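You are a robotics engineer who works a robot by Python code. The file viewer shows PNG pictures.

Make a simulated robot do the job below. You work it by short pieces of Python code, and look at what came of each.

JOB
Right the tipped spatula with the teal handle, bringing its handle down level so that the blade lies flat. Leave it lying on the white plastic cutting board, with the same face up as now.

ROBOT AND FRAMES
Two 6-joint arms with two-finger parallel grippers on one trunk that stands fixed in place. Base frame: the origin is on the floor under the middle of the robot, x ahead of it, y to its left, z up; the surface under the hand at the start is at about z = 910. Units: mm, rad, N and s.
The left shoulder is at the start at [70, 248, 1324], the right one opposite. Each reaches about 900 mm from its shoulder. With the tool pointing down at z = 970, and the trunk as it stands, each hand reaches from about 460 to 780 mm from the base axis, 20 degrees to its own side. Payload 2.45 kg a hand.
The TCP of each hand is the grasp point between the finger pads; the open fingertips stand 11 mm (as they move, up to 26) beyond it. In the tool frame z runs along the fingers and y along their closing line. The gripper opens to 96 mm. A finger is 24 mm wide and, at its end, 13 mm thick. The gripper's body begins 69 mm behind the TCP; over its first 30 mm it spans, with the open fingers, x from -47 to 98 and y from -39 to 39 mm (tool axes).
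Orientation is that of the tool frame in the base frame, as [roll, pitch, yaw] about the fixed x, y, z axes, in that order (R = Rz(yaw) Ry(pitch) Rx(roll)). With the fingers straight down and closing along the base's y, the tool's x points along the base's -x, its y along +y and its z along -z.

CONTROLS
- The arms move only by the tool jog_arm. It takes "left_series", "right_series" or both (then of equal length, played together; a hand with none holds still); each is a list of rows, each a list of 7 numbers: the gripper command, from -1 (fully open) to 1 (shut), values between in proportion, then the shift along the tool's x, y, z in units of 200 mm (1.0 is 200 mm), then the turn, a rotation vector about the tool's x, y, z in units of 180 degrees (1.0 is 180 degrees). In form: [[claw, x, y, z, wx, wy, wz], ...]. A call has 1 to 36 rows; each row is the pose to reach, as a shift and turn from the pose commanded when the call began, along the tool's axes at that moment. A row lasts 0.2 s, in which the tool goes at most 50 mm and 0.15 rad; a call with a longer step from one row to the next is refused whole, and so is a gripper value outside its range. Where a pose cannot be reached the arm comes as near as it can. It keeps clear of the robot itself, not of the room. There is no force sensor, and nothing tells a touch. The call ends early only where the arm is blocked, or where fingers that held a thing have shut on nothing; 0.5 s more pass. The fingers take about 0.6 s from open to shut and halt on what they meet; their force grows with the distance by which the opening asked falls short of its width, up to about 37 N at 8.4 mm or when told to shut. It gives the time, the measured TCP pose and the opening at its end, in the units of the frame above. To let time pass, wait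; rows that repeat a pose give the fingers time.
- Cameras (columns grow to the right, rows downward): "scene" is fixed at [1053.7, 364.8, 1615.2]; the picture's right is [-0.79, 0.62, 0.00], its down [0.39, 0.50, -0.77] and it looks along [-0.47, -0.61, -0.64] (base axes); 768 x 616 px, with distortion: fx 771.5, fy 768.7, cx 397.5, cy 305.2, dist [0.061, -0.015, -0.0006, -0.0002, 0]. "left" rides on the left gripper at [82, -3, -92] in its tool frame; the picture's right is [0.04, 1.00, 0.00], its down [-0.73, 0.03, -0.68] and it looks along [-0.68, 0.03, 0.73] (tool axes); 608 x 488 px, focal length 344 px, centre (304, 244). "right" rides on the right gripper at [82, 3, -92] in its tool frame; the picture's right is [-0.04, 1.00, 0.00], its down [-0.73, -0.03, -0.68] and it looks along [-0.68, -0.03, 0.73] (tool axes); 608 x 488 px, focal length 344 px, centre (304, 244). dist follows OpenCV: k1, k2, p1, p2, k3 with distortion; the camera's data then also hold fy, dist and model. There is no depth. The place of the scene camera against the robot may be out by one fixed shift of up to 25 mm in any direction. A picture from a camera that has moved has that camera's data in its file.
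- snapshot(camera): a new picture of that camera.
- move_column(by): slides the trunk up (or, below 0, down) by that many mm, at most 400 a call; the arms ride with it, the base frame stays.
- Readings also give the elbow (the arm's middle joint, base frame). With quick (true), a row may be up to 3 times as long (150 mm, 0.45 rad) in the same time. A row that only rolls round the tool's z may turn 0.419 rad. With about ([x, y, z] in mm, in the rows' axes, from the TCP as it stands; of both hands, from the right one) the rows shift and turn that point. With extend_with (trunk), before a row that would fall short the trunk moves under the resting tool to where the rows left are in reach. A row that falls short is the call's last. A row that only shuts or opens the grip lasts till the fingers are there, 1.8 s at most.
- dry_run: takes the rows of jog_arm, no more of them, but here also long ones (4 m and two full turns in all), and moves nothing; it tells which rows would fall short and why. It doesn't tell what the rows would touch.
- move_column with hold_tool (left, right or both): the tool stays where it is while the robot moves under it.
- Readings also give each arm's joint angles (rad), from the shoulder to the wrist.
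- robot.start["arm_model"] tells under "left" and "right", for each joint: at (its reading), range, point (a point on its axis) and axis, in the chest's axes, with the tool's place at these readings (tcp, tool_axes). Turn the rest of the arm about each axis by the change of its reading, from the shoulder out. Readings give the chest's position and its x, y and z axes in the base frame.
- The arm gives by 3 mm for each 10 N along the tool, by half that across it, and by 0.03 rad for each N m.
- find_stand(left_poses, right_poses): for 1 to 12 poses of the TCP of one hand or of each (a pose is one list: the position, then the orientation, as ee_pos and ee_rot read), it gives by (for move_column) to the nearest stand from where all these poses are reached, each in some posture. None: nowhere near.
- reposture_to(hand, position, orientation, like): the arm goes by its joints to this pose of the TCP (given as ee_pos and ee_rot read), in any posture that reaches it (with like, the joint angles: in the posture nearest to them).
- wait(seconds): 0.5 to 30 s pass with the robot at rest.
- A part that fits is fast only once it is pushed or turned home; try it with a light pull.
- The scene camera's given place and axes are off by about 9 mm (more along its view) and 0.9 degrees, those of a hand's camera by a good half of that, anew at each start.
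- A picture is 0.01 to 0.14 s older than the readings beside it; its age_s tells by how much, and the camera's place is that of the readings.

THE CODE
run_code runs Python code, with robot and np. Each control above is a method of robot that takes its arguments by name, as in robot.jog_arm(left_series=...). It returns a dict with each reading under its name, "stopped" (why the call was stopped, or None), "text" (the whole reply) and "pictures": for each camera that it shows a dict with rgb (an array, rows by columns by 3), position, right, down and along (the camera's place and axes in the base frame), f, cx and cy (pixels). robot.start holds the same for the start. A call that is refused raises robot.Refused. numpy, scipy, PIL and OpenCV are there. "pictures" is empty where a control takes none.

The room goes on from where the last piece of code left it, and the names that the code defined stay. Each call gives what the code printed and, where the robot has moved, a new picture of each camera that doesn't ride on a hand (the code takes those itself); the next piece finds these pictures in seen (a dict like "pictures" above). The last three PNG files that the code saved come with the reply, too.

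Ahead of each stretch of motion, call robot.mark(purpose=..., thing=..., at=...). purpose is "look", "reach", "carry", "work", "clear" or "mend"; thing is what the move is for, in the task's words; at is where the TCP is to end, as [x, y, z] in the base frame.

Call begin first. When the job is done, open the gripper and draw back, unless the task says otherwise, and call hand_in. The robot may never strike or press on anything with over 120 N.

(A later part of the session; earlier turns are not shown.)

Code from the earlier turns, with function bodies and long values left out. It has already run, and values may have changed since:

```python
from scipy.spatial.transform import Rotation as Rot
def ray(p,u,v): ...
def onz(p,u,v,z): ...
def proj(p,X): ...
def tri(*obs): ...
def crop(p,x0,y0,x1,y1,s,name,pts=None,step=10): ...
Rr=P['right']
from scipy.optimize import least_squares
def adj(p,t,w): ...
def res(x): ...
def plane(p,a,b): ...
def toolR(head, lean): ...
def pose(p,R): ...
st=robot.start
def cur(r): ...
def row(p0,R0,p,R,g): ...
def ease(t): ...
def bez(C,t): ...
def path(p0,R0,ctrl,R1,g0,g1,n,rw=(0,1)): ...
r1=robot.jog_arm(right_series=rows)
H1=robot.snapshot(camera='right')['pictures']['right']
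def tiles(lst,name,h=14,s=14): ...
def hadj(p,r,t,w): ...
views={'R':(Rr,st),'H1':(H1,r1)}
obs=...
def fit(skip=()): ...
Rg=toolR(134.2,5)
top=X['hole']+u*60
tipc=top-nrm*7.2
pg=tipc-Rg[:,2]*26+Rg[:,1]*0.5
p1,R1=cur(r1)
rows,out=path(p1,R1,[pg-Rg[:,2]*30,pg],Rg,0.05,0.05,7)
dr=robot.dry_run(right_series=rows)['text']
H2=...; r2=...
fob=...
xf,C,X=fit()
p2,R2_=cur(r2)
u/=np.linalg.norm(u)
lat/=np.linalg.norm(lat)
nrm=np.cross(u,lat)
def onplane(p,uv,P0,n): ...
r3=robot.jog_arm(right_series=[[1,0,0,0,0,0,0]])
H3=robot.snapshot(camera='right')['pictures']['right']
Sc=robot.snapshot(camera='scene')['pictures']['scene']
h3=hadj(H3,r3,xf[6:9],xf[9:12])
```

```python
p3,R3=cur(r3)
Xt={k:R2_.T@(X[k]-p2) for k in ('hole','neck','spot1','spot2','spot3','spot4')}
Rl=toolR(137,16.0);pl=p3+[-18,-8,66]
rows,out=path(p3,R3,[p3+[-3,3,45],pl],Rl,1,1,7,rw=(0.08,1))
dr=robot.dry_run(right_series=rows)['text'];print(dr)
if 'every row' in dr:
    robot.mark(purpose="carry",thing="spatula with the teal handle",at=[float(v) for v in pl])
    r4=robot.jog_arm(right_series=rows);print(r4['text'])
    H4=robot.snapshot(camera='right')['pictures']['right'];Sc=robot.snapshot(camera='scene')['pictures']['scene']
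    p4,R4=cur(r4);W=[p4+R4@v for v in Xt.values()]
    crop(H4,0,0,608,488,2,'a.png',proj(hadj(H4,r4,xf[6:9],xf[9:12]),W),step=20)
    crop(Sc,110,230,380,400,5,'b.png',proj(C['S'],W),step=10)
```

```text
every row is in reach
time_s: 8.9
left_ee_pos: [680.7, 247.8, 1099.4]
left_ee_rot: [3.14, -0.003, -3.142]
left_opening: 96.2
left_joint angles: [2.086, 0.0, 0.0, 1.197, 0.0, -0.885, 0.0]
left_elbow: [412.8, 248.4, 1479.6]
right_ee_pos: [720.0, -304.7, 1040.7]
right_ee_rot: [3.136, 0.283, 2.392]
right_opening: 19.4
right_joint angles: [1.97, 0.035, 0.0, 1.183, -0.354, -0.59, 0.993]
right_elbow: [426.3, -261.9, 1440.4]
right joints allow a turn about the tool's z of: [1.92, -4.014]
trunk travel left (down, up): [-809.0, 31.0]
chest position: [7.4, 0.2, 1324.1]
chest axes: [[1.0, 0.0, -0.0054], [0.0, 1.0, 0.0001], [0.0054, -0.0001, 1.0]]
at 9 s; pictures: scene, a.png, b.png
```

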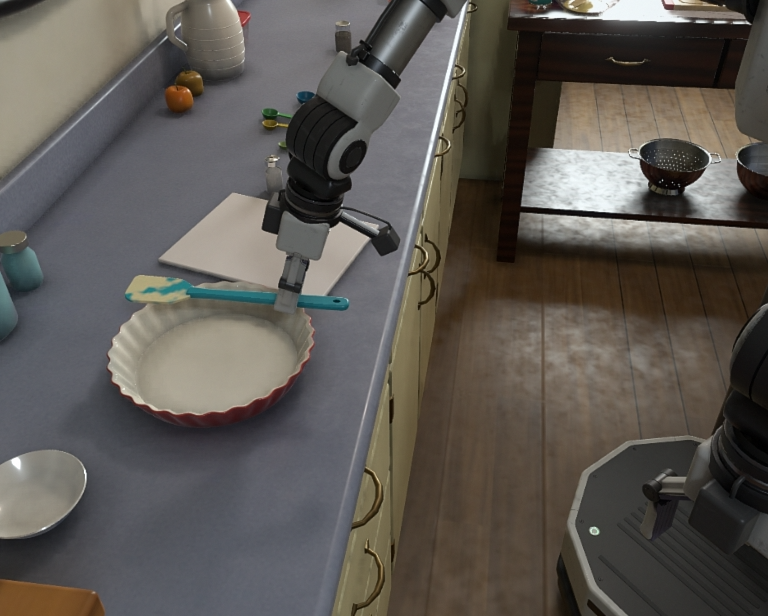

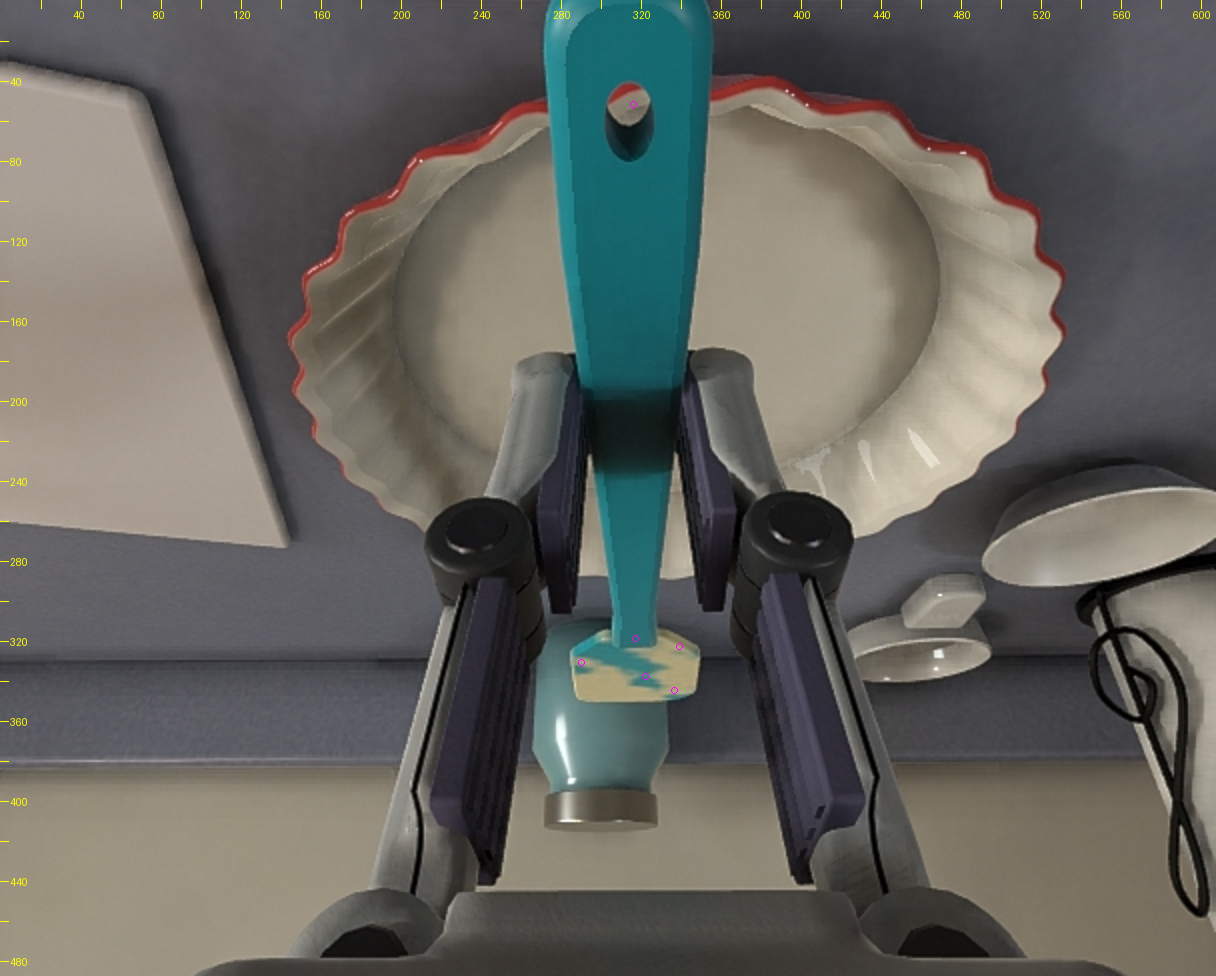

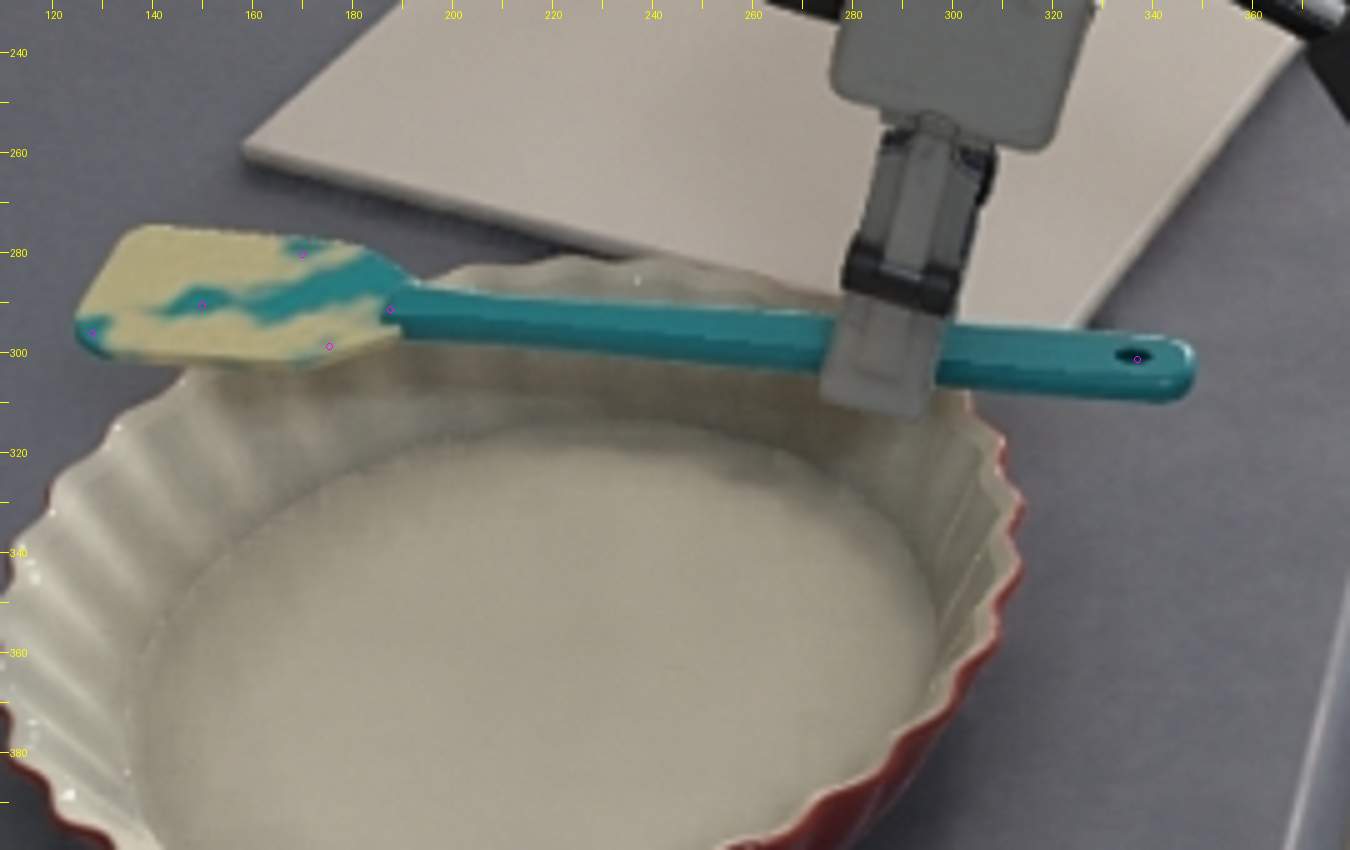

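```python
def camR(p): return np.stack([p['right'],p['down'],p['along']],1)
L=[(Rr,st),(H1,r1),(H2,r2),(H3,r3),(H4,r4)]
ts=[];Rs=[]
for p,r in L:
    q,R=cur(r);ts.append(R.T@(p['position']-q));Rs.append(R.T@camR(p));print(ts[-1],Rot.from_matrix(Rs[-1]).as_rotvec())
tm=np.mean(ts,0);Rm=Rot.from_matrix(Rs).mean().as_matrix()
def fromcam(p,r):
    R=Rot.from_matrix(camR(p)@Rm.T);return {'right_ee_pos':p['position']-R.as_matrix()@tm,'right_ee_rot':R.as_euler('xyz'),'right_opening':r['right_opening']}
views={'R':(Rr,fromcam(Rr,st)),'H1':(H1,fromcam(H1,r1)),'H2':(H2,fromcam(H2,r2)),'H4':(H4,fromcam(H4,r4))}
for k in views: print(k,views[k][1])
obs['b0']['H4']=(69.5,47.5);obs['b3']['H4']=(142,273.3)
fob+=[('H4','H4',1,1,343,174.5),('H4','H4',1,-1,288,176)]
xf,C,X=fit()
tiles([(H4,*obs[n]['H4']) for n in ('b0','b3')]+[(H4,343,174.5),(H4,288,176)],'a.png')
```

```text
[ 82.789   4.369 -91.497] [-0.576 -0.599  1.531]
[ 82.159   2.942 -91.798] [-0.575 -0.6    1.528]
[ 82.259   2.271 -91.058] [-0.576 -0.597  1.53 ]
[ 82.412   2.703 -91.945] [-0.578 -0.596  1.528]
[ 81.044   1.826 -92.606] [-0.575 -0.6    1.528]
R {'right_ee_pos': array([ 416.133, -493.144, 1179.714]), 'right_ee_rot': array([ 3.14 , -0.   , -3.141]), 'right_opening': 95.7}
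H1 {'right_ee_pos': array([ 733.563, -289.3  , 1050.122]), 'right_ee_rot': array([-3.139,  0.086,  2.336]), 'right_opening': 44.7}
H2 {'right_ee_pos': array([ 739.097, -297.72 ,  975.198]), 'right_ee_rot': array([-3.14 ,  0.09 ,  2.344]), 'right_opening': 44.7}
H4 {'right_ee_pos': array([ 719.825, -306.148, 1041.865]), 'right_ee_rot': array([3.138, 0.284, 2.392]), 'right_opening': 19.4}
b0 S [-1.121  1.195]
b0 H1 [1.728 0.247]
b0 H4 [-2.005 -0.148]
b3 H1 [ 0.781 -0.764]
b3 H2 [0.002 1.276]
b3 H4 [-0.532 -0.759]
hole S [ 0.755 -0.006]
hole H1 [1.325 0.333]
hole H2 [-0.73  -0.097]
rimA S [-0.439  1.764]
rimA H1 [ 2.102 -0.653]
rimA H2 [-1.748  0.652]
rimB S [-0.523  0.838]
f R R 1 1 [-0.564 -1.266]
f R R 1 -1 [0.89  0.882]
f R R -1 -1 [ 0.902 -0.   ]
f H2 S 1 -1 [-1.058  1.163]
f H4 H4 1 1 [-0.706  0.002]
45.498733018315775 [ 7.925 -2.239 -6.612 -0.009  0.008  0.017 -0.873 -3.928  3.512  0.006
  0.007 -0.004 12.082  0.658  9.867 24.291 24.171 26.145] [2.77  2.121 3.406 0.003 0.002 0.002 0.412 0.243 0.752 0.002 0.001 0.001
 0.121 0.158 0.644 0.745 0.745 0.83 ]
b0 [ 627.803 -397.941  917.275] [0.448 0.596 0.889]
b1 [ 442.494 -510.382  917.124] [0.638 0.675 0.991]
b2 [ 584.172 -746.468  917.149] [0.903 1.116 1.025]
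b3 [ 768.733 -635.405  917.031] [0.522 1.144 0.93 ]
spot1 [ 859.092 -416.518  926.619] [0.632 0.824 0.997]
spot2 [ 830.034 -421.942  928.67 ] [0.571 0.826 0.984]
spot3 [ 843.117 -382.752  933.023] [0.64  0.808 1.109]
spot4 [ 883.863 -423.246  921.755] [0.711 0.941 1.161]
neck [ 824.928 -386.804  935.047] [0.572 0.728 0.961]
hole [ 698.17  -256.134  969.663] [0.372 0.365 1.259]
rimA [ 690.576 -311.544  951.205] [0.683 2.307 3.501]
rimB [ 680.935 -335.503  953.266] [0.604 2.885 3.395]
at 9 s; pictures: a.png
```

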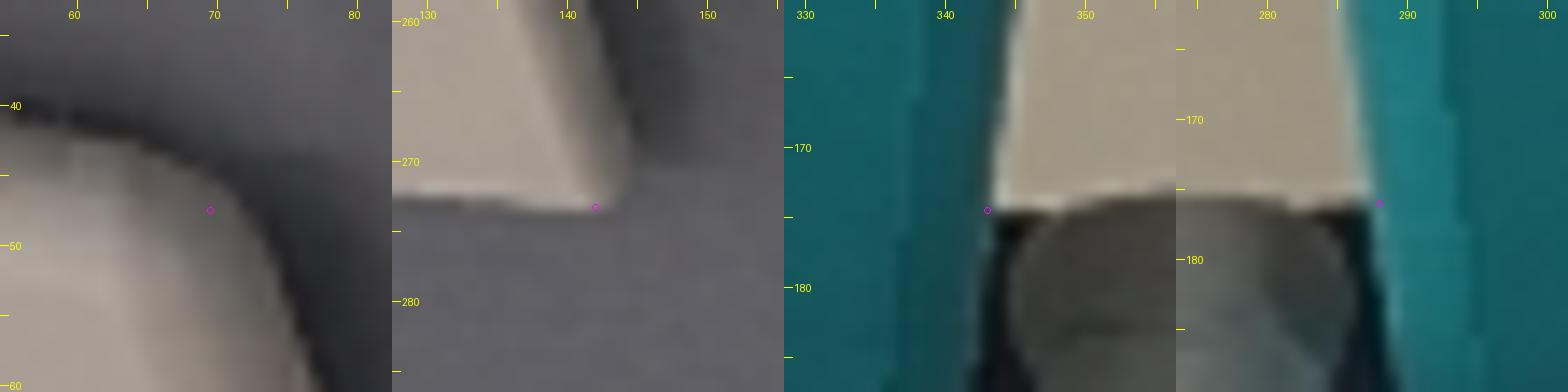

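```python
q2,Q2=cur(views['H2'][1])
Xt={k:Q2.T@(X[k]-q2) for k in ('hole','neck','spot1','spot2','spot3','spot4')}
ut=Xt['neck']-Xt['hole'];ut/=np.linalg.norm(ut);lt=np.array([0,1.,0]);lt-=ut*(ut@lt);nt=np.cross(ut,lt)
rel=np.degrees(np.arcsin(ut[2]));print('rel lean',rel,ut,nt,Xt)
outline=np.array([Xt['hole']+ut*a+lt*b-nt*8 for a,b in [(-13,-10),(-13,10),(260,24),(260,-24),(200,24),(200,-24)]])
B=np.array([X[k] for k in ('b0','b1','b2','b3')]);Bc=B.mean(0)
def margins(W):
    m=[]
    for i in range(4):
        a,b=B[i,:2],B[(i+1)%4,:2];n=np.array([-(b-a)[1],(b-a)[0]]);n/=np.linalg.norm(n);n*=np.sign(n@(Bc[:2]-a))
        m.append(((W[:,:2]-a)@n).min())
    return np.array(m)
from scipy.optimize import minimize
o=minimize(lambda v:-margins(np.r_[v[:2],945]+outline@toolR(v[2],rel).T).min(),[548,-545,156],method='Nelder-Mead')
print(o.x,o.fun)
Rp=toolR(o.x[2],rel-0.3);ph=np.r_[o.x[:2],917.5+28.5+18]
p4,R4=cur(views['H4'][1])
rows,out=path(p4,R4,[[ph[0]+25,ph[1]+35,1050],ph],Rp,1,1,14,rw=(0,.9))
dc=np.array([806,-365])
for p,R in out:
    W=p+np.array([Xt['hole']+ut*a+lt*b-nt*12 for a in np.linspace(-13,260,12) for b in (-24,24)])@R.T
    print(p,round(np.linalg.norm(W[:,:2]-dc,axis=1).min()-132),round(W[:,2].min()-957))
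dr=robot.dry_run(right_series=rows)['text'];print(dr,margins(ph+outline@Rp.T))
```

```text
rel lean 15.93699231624731 [-0.962 -0.002  0.275] [-0.275  0.    -0.962] {'hole': array([58.609, -0.256,  0.254]), 'neck': array([-119.581,   -0.705,   51.137]), 'spot1': array([-163.763,    3.015,   63.594]), 'spot2': array([-147.607,  -21.576,   60.102]), 'spot3': array([-129.159,   15.147,   54.018]), 'spot4': array([-185.348,   16.057,   70.416])}
[ 537.551 -544.416  155.936] -15.892126129589597
[ 716.943 -309.873 1042.006] -128 56
[ 708.875 -320.304 1042.322] -124 57
[ 696.485 -336.329 1042.559] -106 57
[ 680.645 -356.833 1042.373] -83 57
[ 662.235 -380.688 1041.356] -57 56
[ 642.155 -406.743 1039.045] -28 54
[ 621.34  -433.805 1034.946] 2 50
[ 600.778 -460.61  1028.554] 31 43
[ 581.545 -485.778 1019.438] 57 34
[ 564.825 -507.784 1007.456] 79 21
[ 551.812 -525.06   993.262] 96 7
[ 543.259 -536.568  979.002] 109 -7
[ 538.853 -542.604  968.149] 116 -18
[ 537.551 -544.416  964.   ] 118 -22
every row is in reach [15.788 15.82  15.999 15.967]
at 9 s; pictures: scene
```

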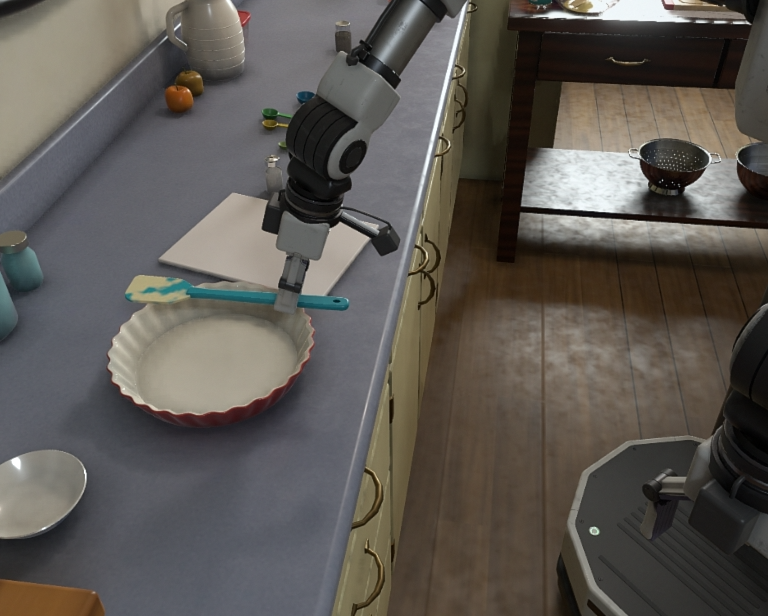

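```python
robot.mark(purpose="carry",thing="spatula with the teal handle",at=[float(v) for v in ph])
r5=robot.jog_arm(right_series=rows);print(r5['text'])
H5=robot.snapshot(camera='right')['pictures']['right'];S5=robot.snapshot(camera='scene')['pictures']['scene']
v5=fromcam(H5,r5);print(v5)
p5,R5=cur(v5);W=[p5+R5@v for v in Xt.values()]+list(B)
print(np.array(W))
crop(H5,0,0,608,488,2,'a.png',proj(hadj(H5,v5,xf[6:9],xf[9:12]),W),step=20)
crop(S5,150,160,400,310,6,'b.png',proj(C['S'],W),step=10)
```

```text
time_s: 12.0
left_ee_pos: [680.2, 246.7, 1098.2]
left_ee_rot: [3.138, -0.001, -3.142]
left_opening: 96.2
left_joint angles: [2.082, 0.0, 0.0, 1.19, 0.0, -0.887, 0.0]
left_elbow: [412.5, 247.7, 1481.8]
right_ee_pos: [538.1, -544.2, 964.1]
right_ee_rot: [3.138, 0.271, 2.712]
right_opening: 0.0
right_joint angles: [2.1, 0.778, 0.0, 1.632, -1.358, -0.276, 0.986]
right_elbow: [316.0, -514.4, 1433.3]
right joints allow a turn about the tool's z of: [2.094, -4.014]
trunk travel left (down, up): [-809.0, 31.0]
chest position: [6.6, -1.9, 1323.6]
chest axes: [[1.0, 0.0, -0.0045], [0.0, 1.0, 0.0014], [0.0045, -0.0014, 1.0]]
stopped in row 14 (right hand): the held thing left the tool; the commanded pose is now the measured one
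{'right_ee_pos': array([ 536.784, -543.348,  965.287]), 'right_ee_rot': array([3.137, 0.269, 2.714]), 'right_opening': 0.0}
[[ 485.33  -520.187  949.437]
 [ 653.869 -597.213  947.83 ]
 [ 697.204 -612.806  947.602]
 [ 672.011 -628.368  946.561]
 [ 669.529 -586.913  947.672]
 [ 723.195 -610.282  946.83 ]
 [ 627.803 -397.941  917.275]
 [ 442.494 -510.382  917.124]
 [ 584.172 -746.468  917.149]
 [ 768.733 -635.405  917.031]]
at 12 s; pictures: scene, a.png, b.png
```

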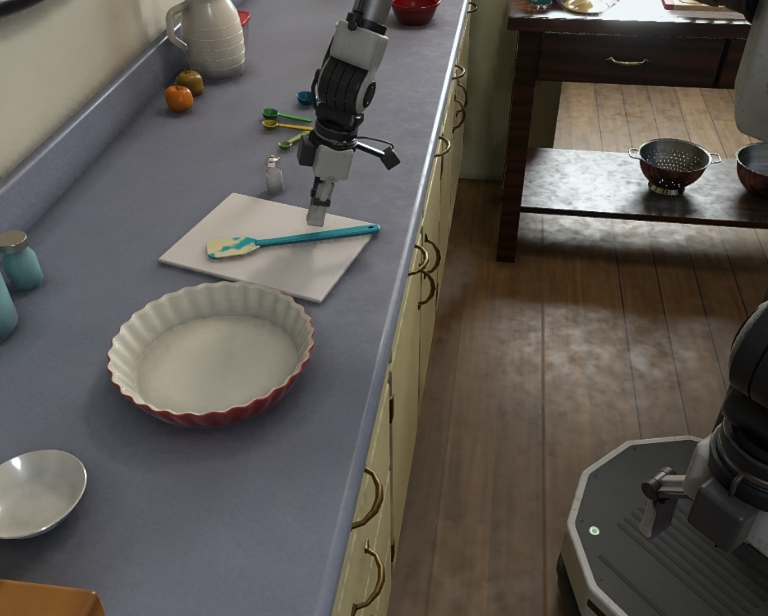

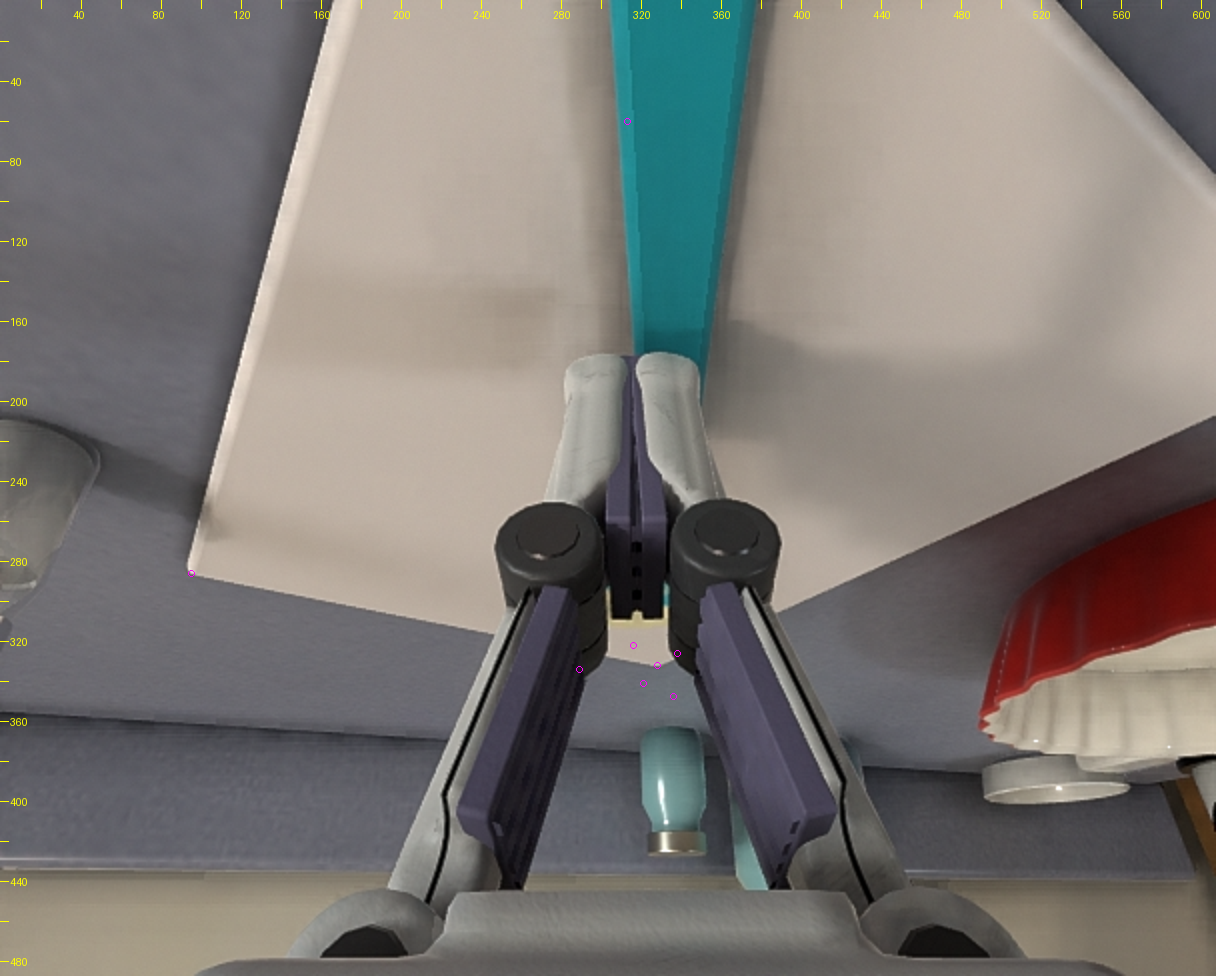

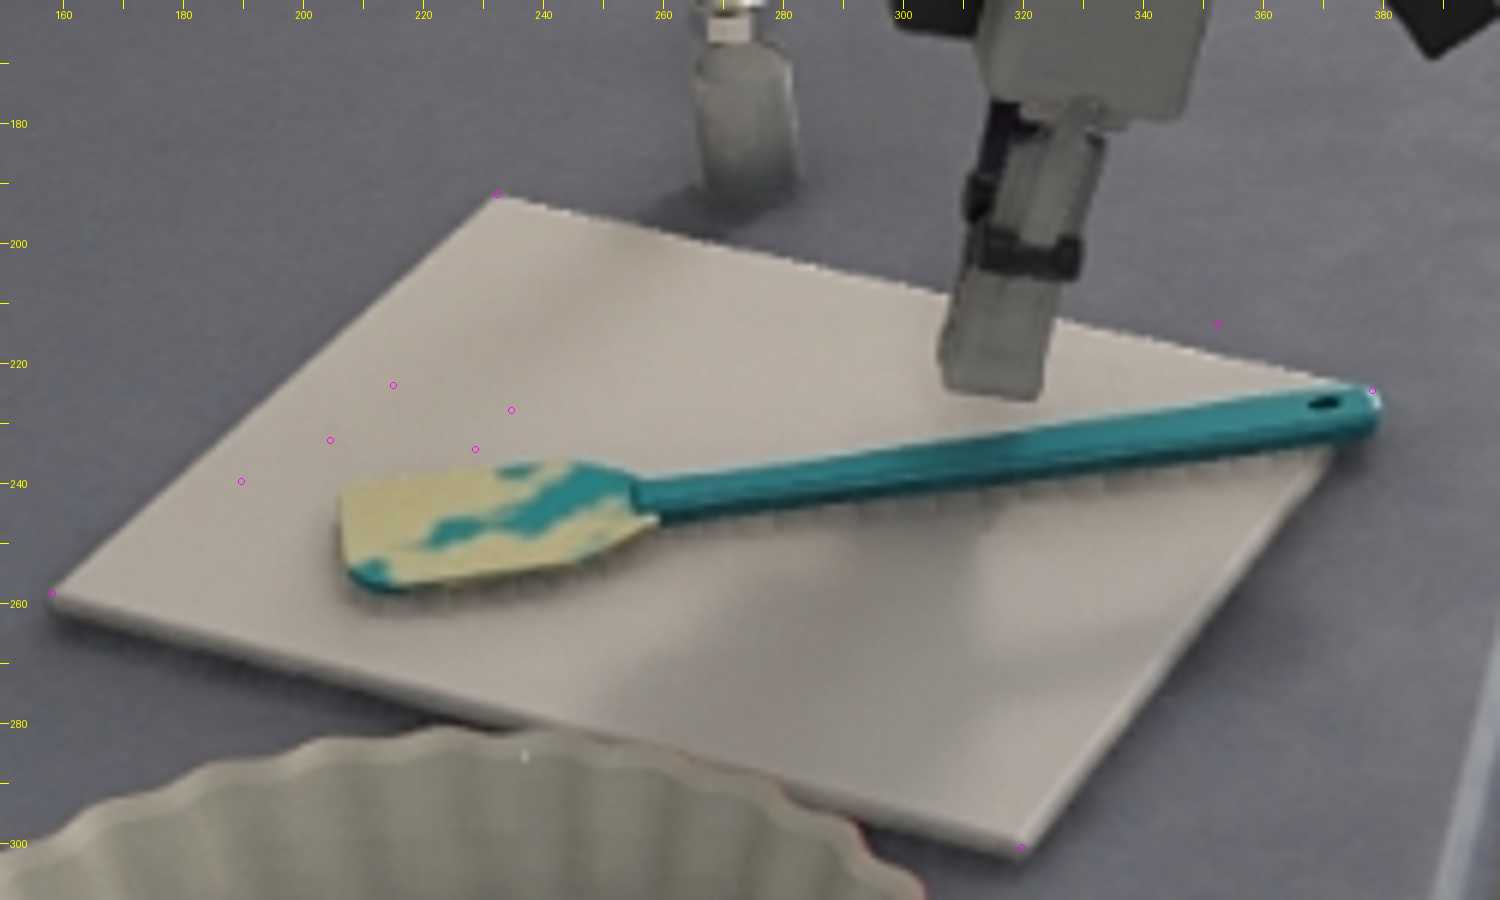

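```python
now={'hole':(370.2,226.5),'neck':(255,242),'spot1':(225,247.3),'spot2':(235.5,238),'spot4':(211,254.5)}
for z in (924,925.5,927):
    N={k:onz(C['S'],*uv,z) for k,uv in now.items()};print(z,N)
h5=hadj(H5,v5,xf[6:9],xf[9:12])
n5,c5=plane(h5,(341.5,2),(335.5,170))
N={}
for k in ('hole','neck'):
    o_,d=ray(C['S'],*now[k]);N[k]=o_+d*(c5-n5@o_)/(n5@d);print(k,N[k])
un=N['neck']-N['hole'];un[2]=0;un/=np.linalg.norm(un);ln=np.cross([0,0,1.],un)
Wn=np.array([N['hole']+un*a+ln*b for a,b in [(-13,-10),(-13,10),(260,24),(260,-24),(200,24),(200,-24)]])
print('head',np.degrees(np.arctan2(-un[1],-un[0])),'margins',margins(Wn))
crop(H5,260,0,420,200,6,'a.png',step=5)
crop(S5,330,200,400,260,16,'b.png',step=5)
crop(S5,195,225,275,270,16,'c.png',step=5)
```

```text
924 {'hole': array([ 462.223, -504.972,  924.   ]), 'neck': array([ 632.777, -577.047,  924.   ]), 'spot1': array([ 677.087, -591.843,  924.   ]), 'spot2': array([ 651.843, -605.342,  924.   ]), 'spot4': array([ 703.21 , -587.042,  924.   ])}
925.5 {'hole': array([ 463.536, -503.071,  925.5  ]), 'neck': array([ 633.717, -574.988,  925.5  ]), 'spot1': array([ 677.929, -589.752,  925.5  ]), 'spot2': array([ 652.741, -603.221,  925.5  ]), 'spot4': array([ 703.996, -584.961,  925.5  ])}
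927 {'hole': array([ 464.85 , -501.171,  927.   ]), 'neck': array([ 634.657, -572.929,  927.   ]), 'spot1': array([ 678.772, -587.661,  927.   ]), 'spot2': array([ 653.638, -601.1  ,  927.   ]), 'spot4': array([ 704.781, -582.881,  927.   ])}
hole [ 464.194 -502.119  926.251]
neck [ 633.38  -575.727  924.962]
head 156.4876469137162 margins [-12.195   7.166  45.503  22.314]
at 12 s; pictures: a.png, b.png, c.png
```

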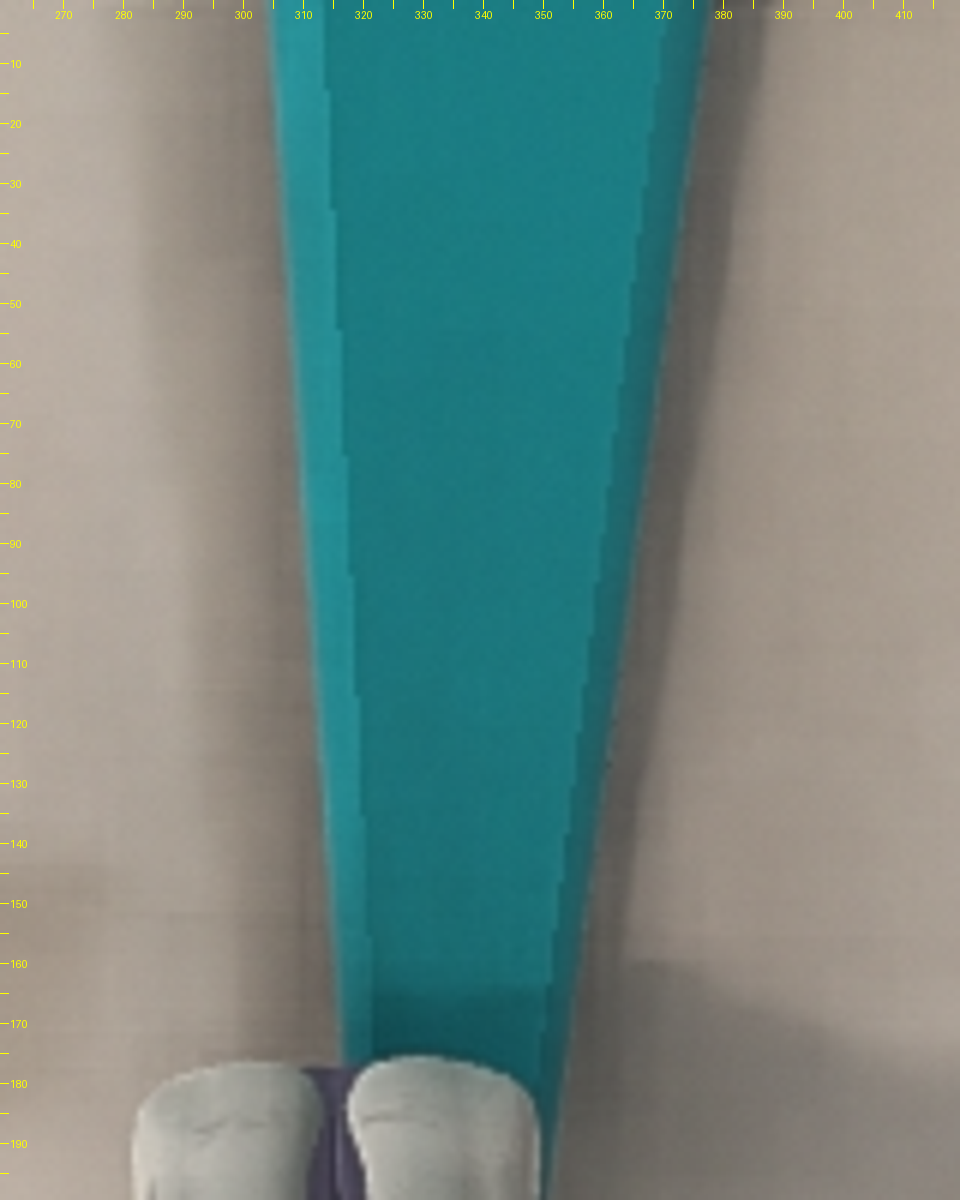

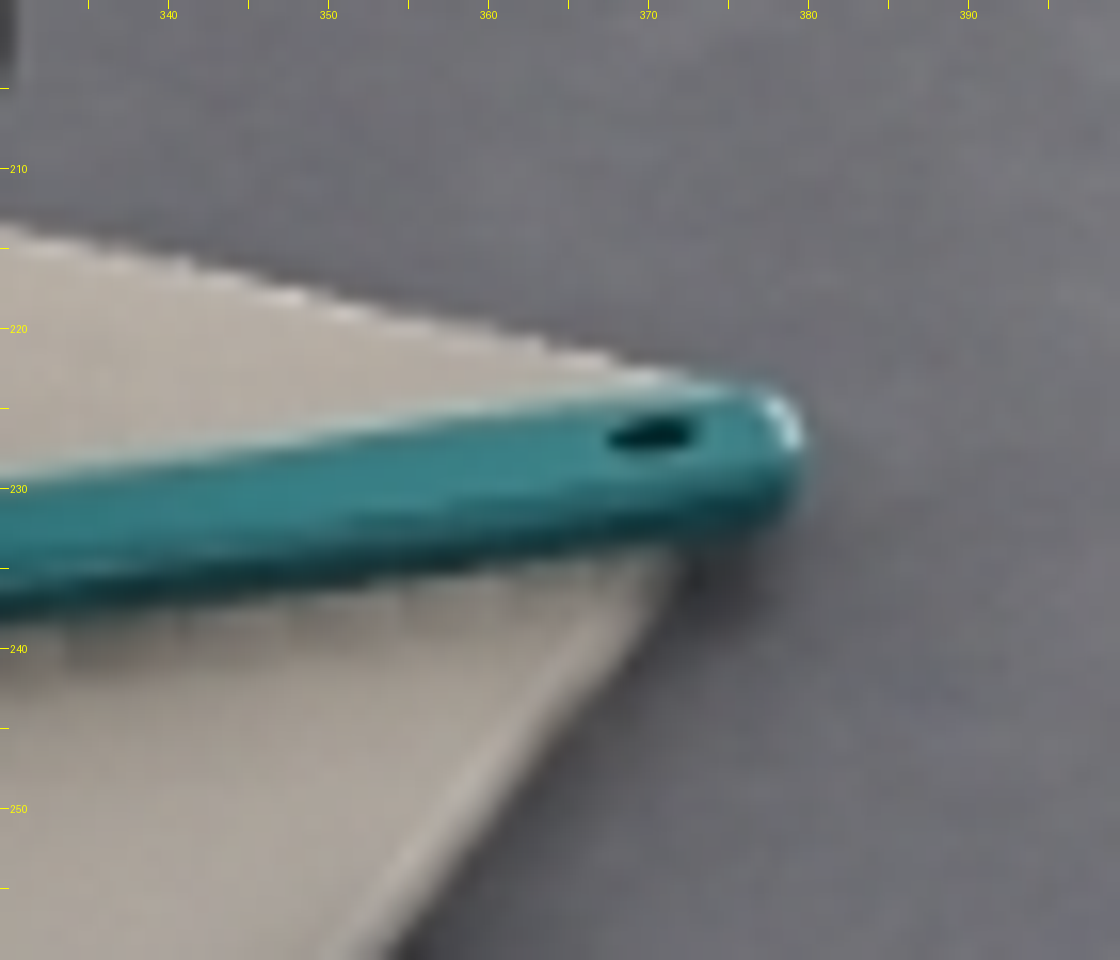

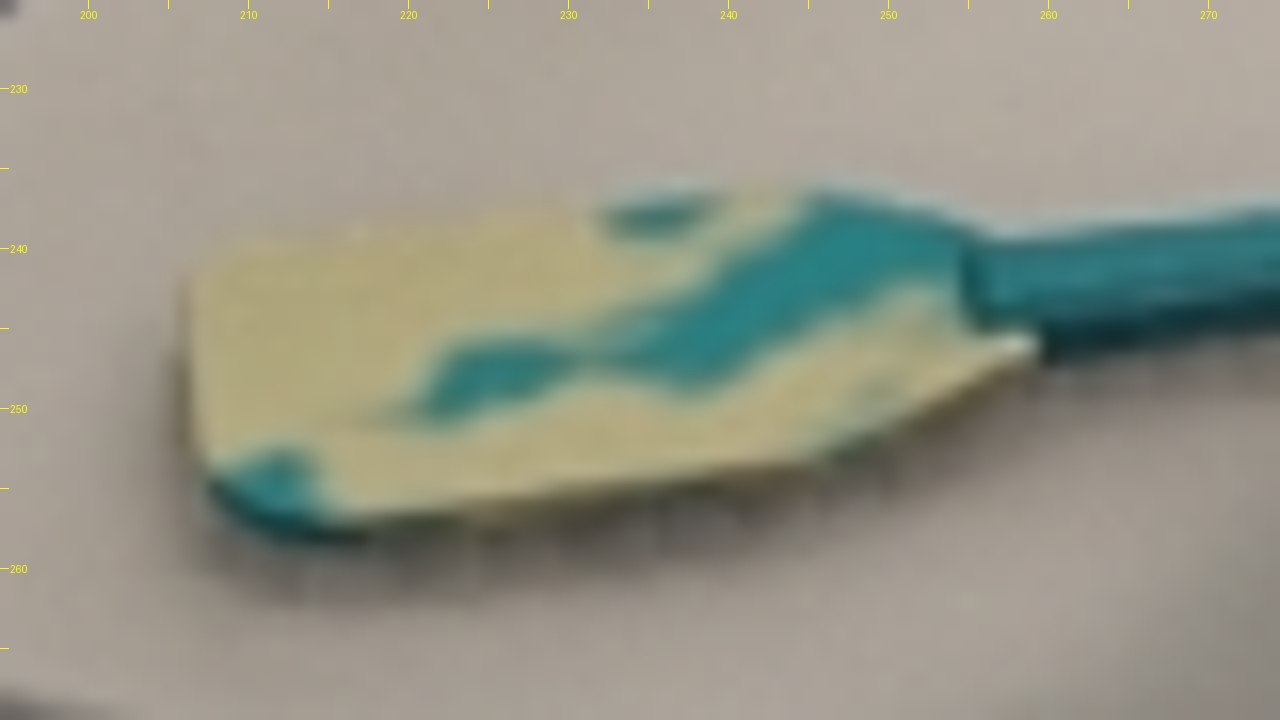

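```python
hd=np.degrees(np.arctan2(-un[1],-un[0]))
Rg2=toolR(hd,0);pg2=N['hole']+un*130;pg2[2]=945.6
p5m=(p5+np.array(r5['right_ee_pos']))/2
rows,out=path(p5m,R5,[(p5m+pg2)/2+[0,0,20],pg2+[0,0,30],pg2],Rg2,0.15,0.15,9,rw=(0,.75))
for p,R in out: print(p)
dr=robot.dry_run(right_series=rows)['text'];print(dr)
if 'every row' in dr:
    robot.mark(purpose="mend",thing="spatula with the teal handle",at=[float(v) for v in pg2])
    r6=robot.jog_arm(right_series=rows);print(r6['text'])
    H6=robot.snapshot(camera='right')['pictures']['right'];S6=robot.snapshot(camera='scene')['pictures']['scene']
    v6=fromcam(H6,r6);print(v6)
    W=[N['hole'],N['neck'],N['hole']+un*130]+list(B)
    crop(H6,0,0,608,488,2,'a.png',proj(hadj(H6,v6,xf[6:9],xf[9:12]),W),step=20)
    crop(S6,150,160,400,310,6,'b.png',proj(C['S'],W),step=10)
```

```text
[ 539.43  -544.215  965.573]
[ 544.846 -545.418  967.7  ]
[ 552.922 -547.212  970.049]
[ 562.8   -549.407  971.151]
[ 572.932 -551.657  968.805]
[ 579.982 -553.223  961.809]
[ 582.732 -553.834  953.721]
[ 583.357 -553.973  947.817]
[ 583.401 -553.983  945.6  ]
every row is in reach
time_s: 14.8
left_ee_pos: [680.3, 246.8, 1098.3]
left_ee_rot: [3.138, -0.003, -3.142]
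left_opening: 96.2
left_joint angles: [2.084, 0.0, 0.0, 1.194, 0.0, -0.887, 0.0]
left_elbow: [414.9, 246.2, 1480.2]
right_ee_pos: [585.0, -553.8, 946.3]
right_ee_rot: [3.141, 0.0, 2.732]
right_opening: 40.3
right_joint angles: [1.843, 0.599, 0.0, 1.126, -0.244, -0.681, 0.019]
right_elbow: [377.5, -459.7, 1378.0]
right joints allow a turn about the tool's z of: [2.967, -2.967]
trunk travel left (down, up): [-809.0, 31.0]
chest position: [7.0, -1.6, 1323.5]
chest axes: [[1.0, 0.0, -0.0049], [0.0, 1.0, 0.0012], [0.0049, -0.0012, 1.0]]
{'right_ee_pos': array([ 585.479, -552.421,  947.637]), 'right_ee_rot': array([-3.139,  0.   ,  2.733]), 'right_opening': 40.3}
at 15 s; pictures: scene, a.png, b.png
```

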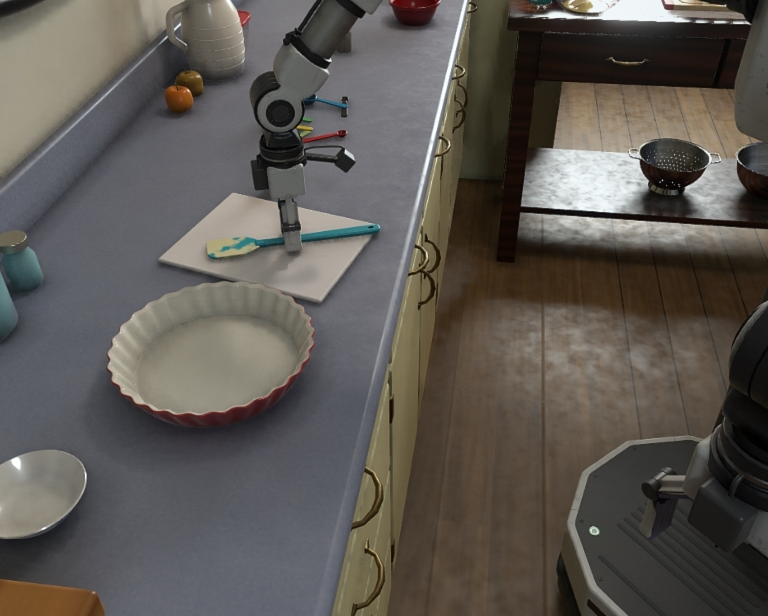

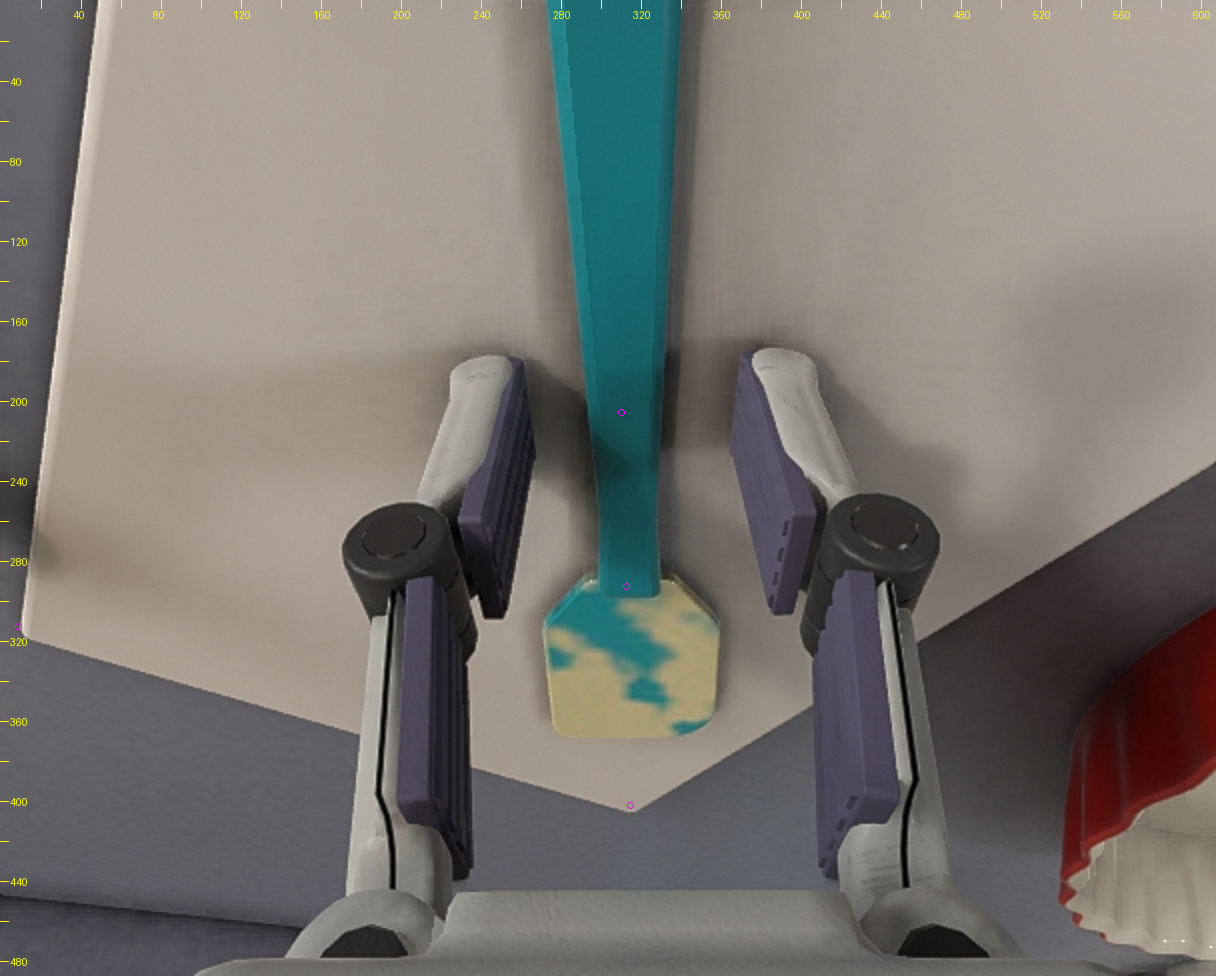

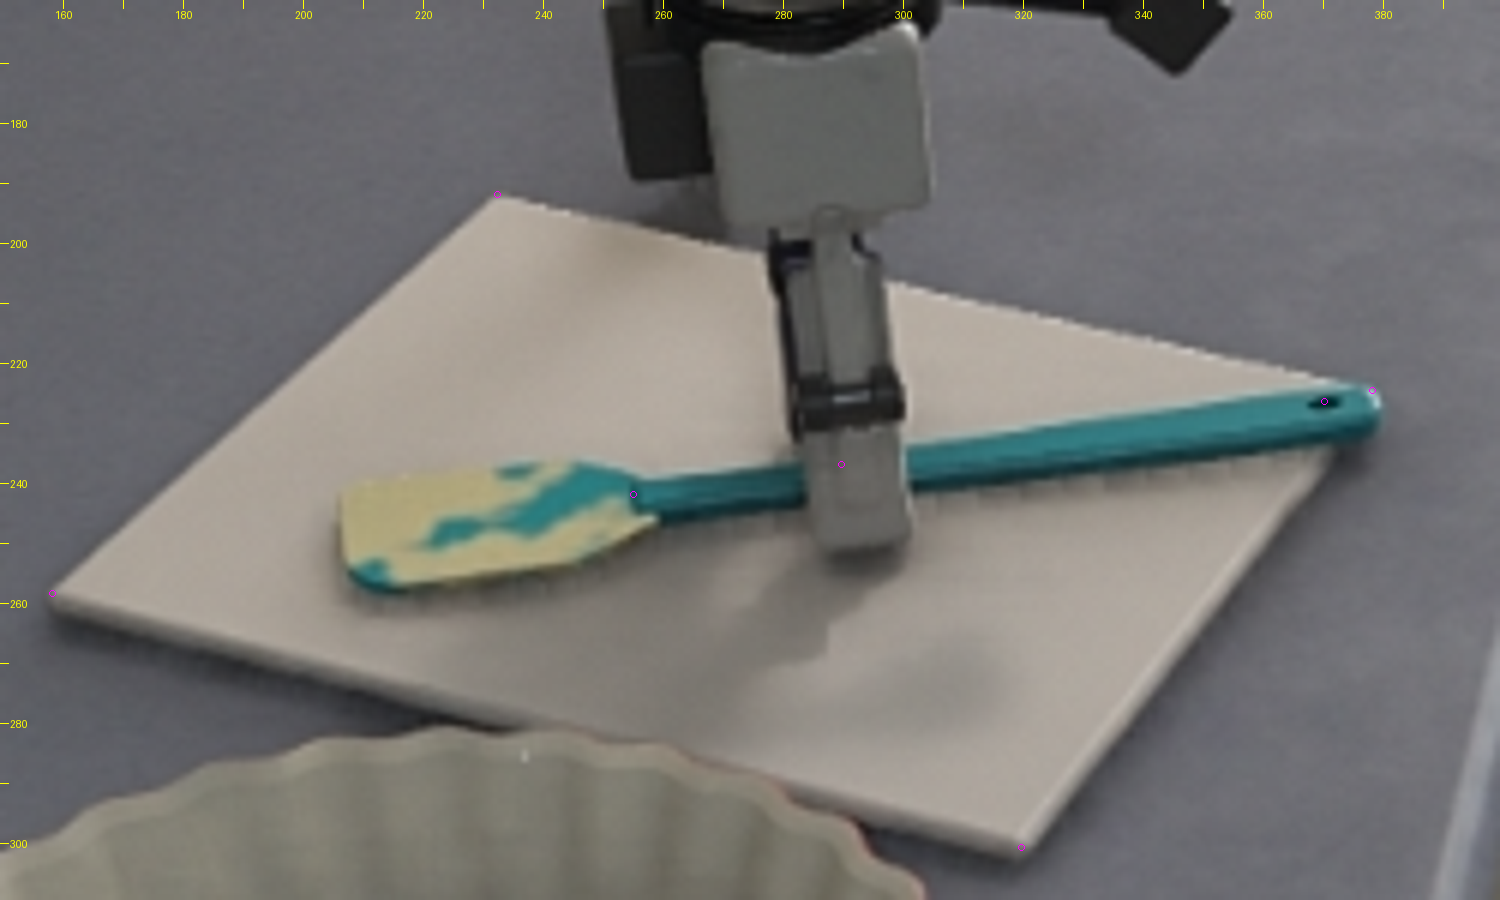

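```python
h6=hadj(H6,v6,xf[6:9],xf[9:12])
pts=np.array([N['neck'],B[2],B[3],onz(C['S'],*now['spot1'],924.7),onz(C['S'],*now['spot2'],924)])
uv=np.array([(314,297.7),(10.5,318.5),(315.5,405.7),(322,344),(279.5,327.5)])
s=least_squares(lambda t:np.r_[(proj(adj(h6,t[:3],t[3:]),pts)-uv).ravel(),t[3:]/.003],np.zeros(6));print(s.x,s.fun)
print('TCP',v6['right_ee_pos']+s.x[:3])
for z in (944,946,948):
    p6,R6=cur(v6);p6=p6+s.x[:3];p6[2]=z
    print(z,proj(C['S'],[p6+R6@[sx*11,20+10,24] for sx in (-1,1)]).ravel())
q1,Q1=cur(views['H1'][1]);print('ref1',proj(C['S'],[q1+Q1@[sx*11,22.3+10,23.5] for sx in (-1,1)]).ravel(),'seen 268,323,289,327')
print('ref2',proj(C['S'],[q2+Q2@[sx*11,22.3+10,23.5] for sx in (-1,1)]).ravel(),'seen 268.5,367,287.5,370')
crop(S6,265,215,325,265,16,'a.png',step=5)
```

```text
[-2.246  0.11  -0.972  0.003 -0.001 -0.001] [-0.042 -0.858  0.071 -1.279  0.425 -0.858 -0.522  1.896  0.177  1.003
  0.938 -0.279 -0.467]
TCP [ 583.233 -552.311  946.665]
944 [286.195 252.04  300.314 250.164]
946 [286.077 250.984 300.212 249.109]
948 [285.959 249.925 300.109 248.052]
ref1 [269.794 322.847 288.234 326.005] seen 268,323,289,327
ref2 [268.763 367.534 286.279 370.544] seen 268.5,367,287.5,370
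at 15 s; pictures: a.png
```

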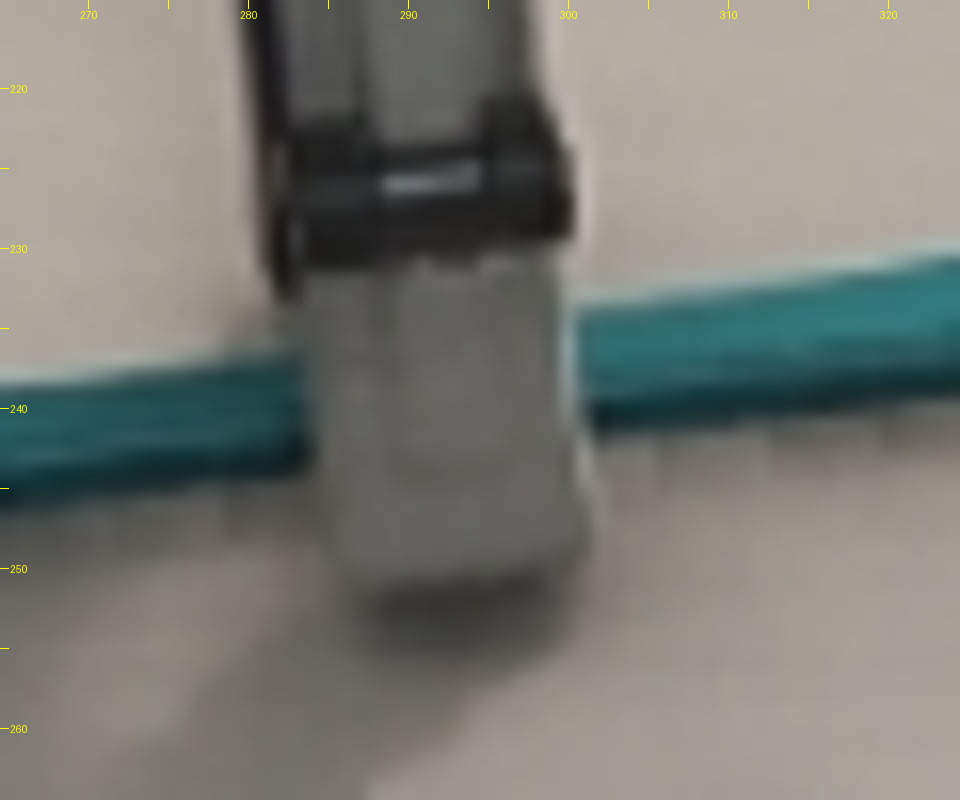

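```python
r7=robot.jog_arm(right_series=[[0.5,0,-1.2/200,1.5/200,0,0,0],[1,0,-1.2/200,1.5/200,0,0,0]]);print(r7['text'])
H7=robot.snapshot(camera='right')['pictures']['right'];S7=robot.snapshot(camera='scene')['pictures']['scene']
v7=fromcam(H7,r7);print(v7)
crop(H7,0,0,608,488,2,'a.png',step=20)
crop(S7,150,160,400,310,6,'b.png',proj(C['S'],W),step=10)
```

```text
time_s: 15.5
left_ee_pos: [680.1, 247.0, 1098.3]
left_ee_rot: [3.138, -0.001, -3.142]
left_opening: 96.2
left_joint angles: [2.082, 0.0, 0.0, 1.194, 0.0, -0.887, 0.0]
left_elbow: [414.9, 246.2, 1480.2]
right_ee_pos: [583.0, -553.8, 945.4]
right_ee_rot: [3.139, -0.001, 2.732]
right_opening: 18.3
right_joint angles: [1.84, 0.6, 0.0, 1.121, -0.239, -0.684, 0.012]
right_elbow: [377.6, -463.9, 1379.1]
right joints allow a turn about the tool's z of: [2.967, -2.967]
trunk travel left (down, up): [-809.0, 31.0]
chest position: [6.8, -1.4, 1323.6]
chest axes: [[1.0, 0.0001, -0.0047], [0.0, 1.0, 0.001], [0.0047, -0.001, 1.0]]
{'right_ee_pos': array([ 583.675, -554.274,  946.236]), 'right_ee_rot': array([-3.14 , -0.001,  2.732]), 'right_opening': 18.3}
at 16 s; pictures: scene, a.png, b.png
```

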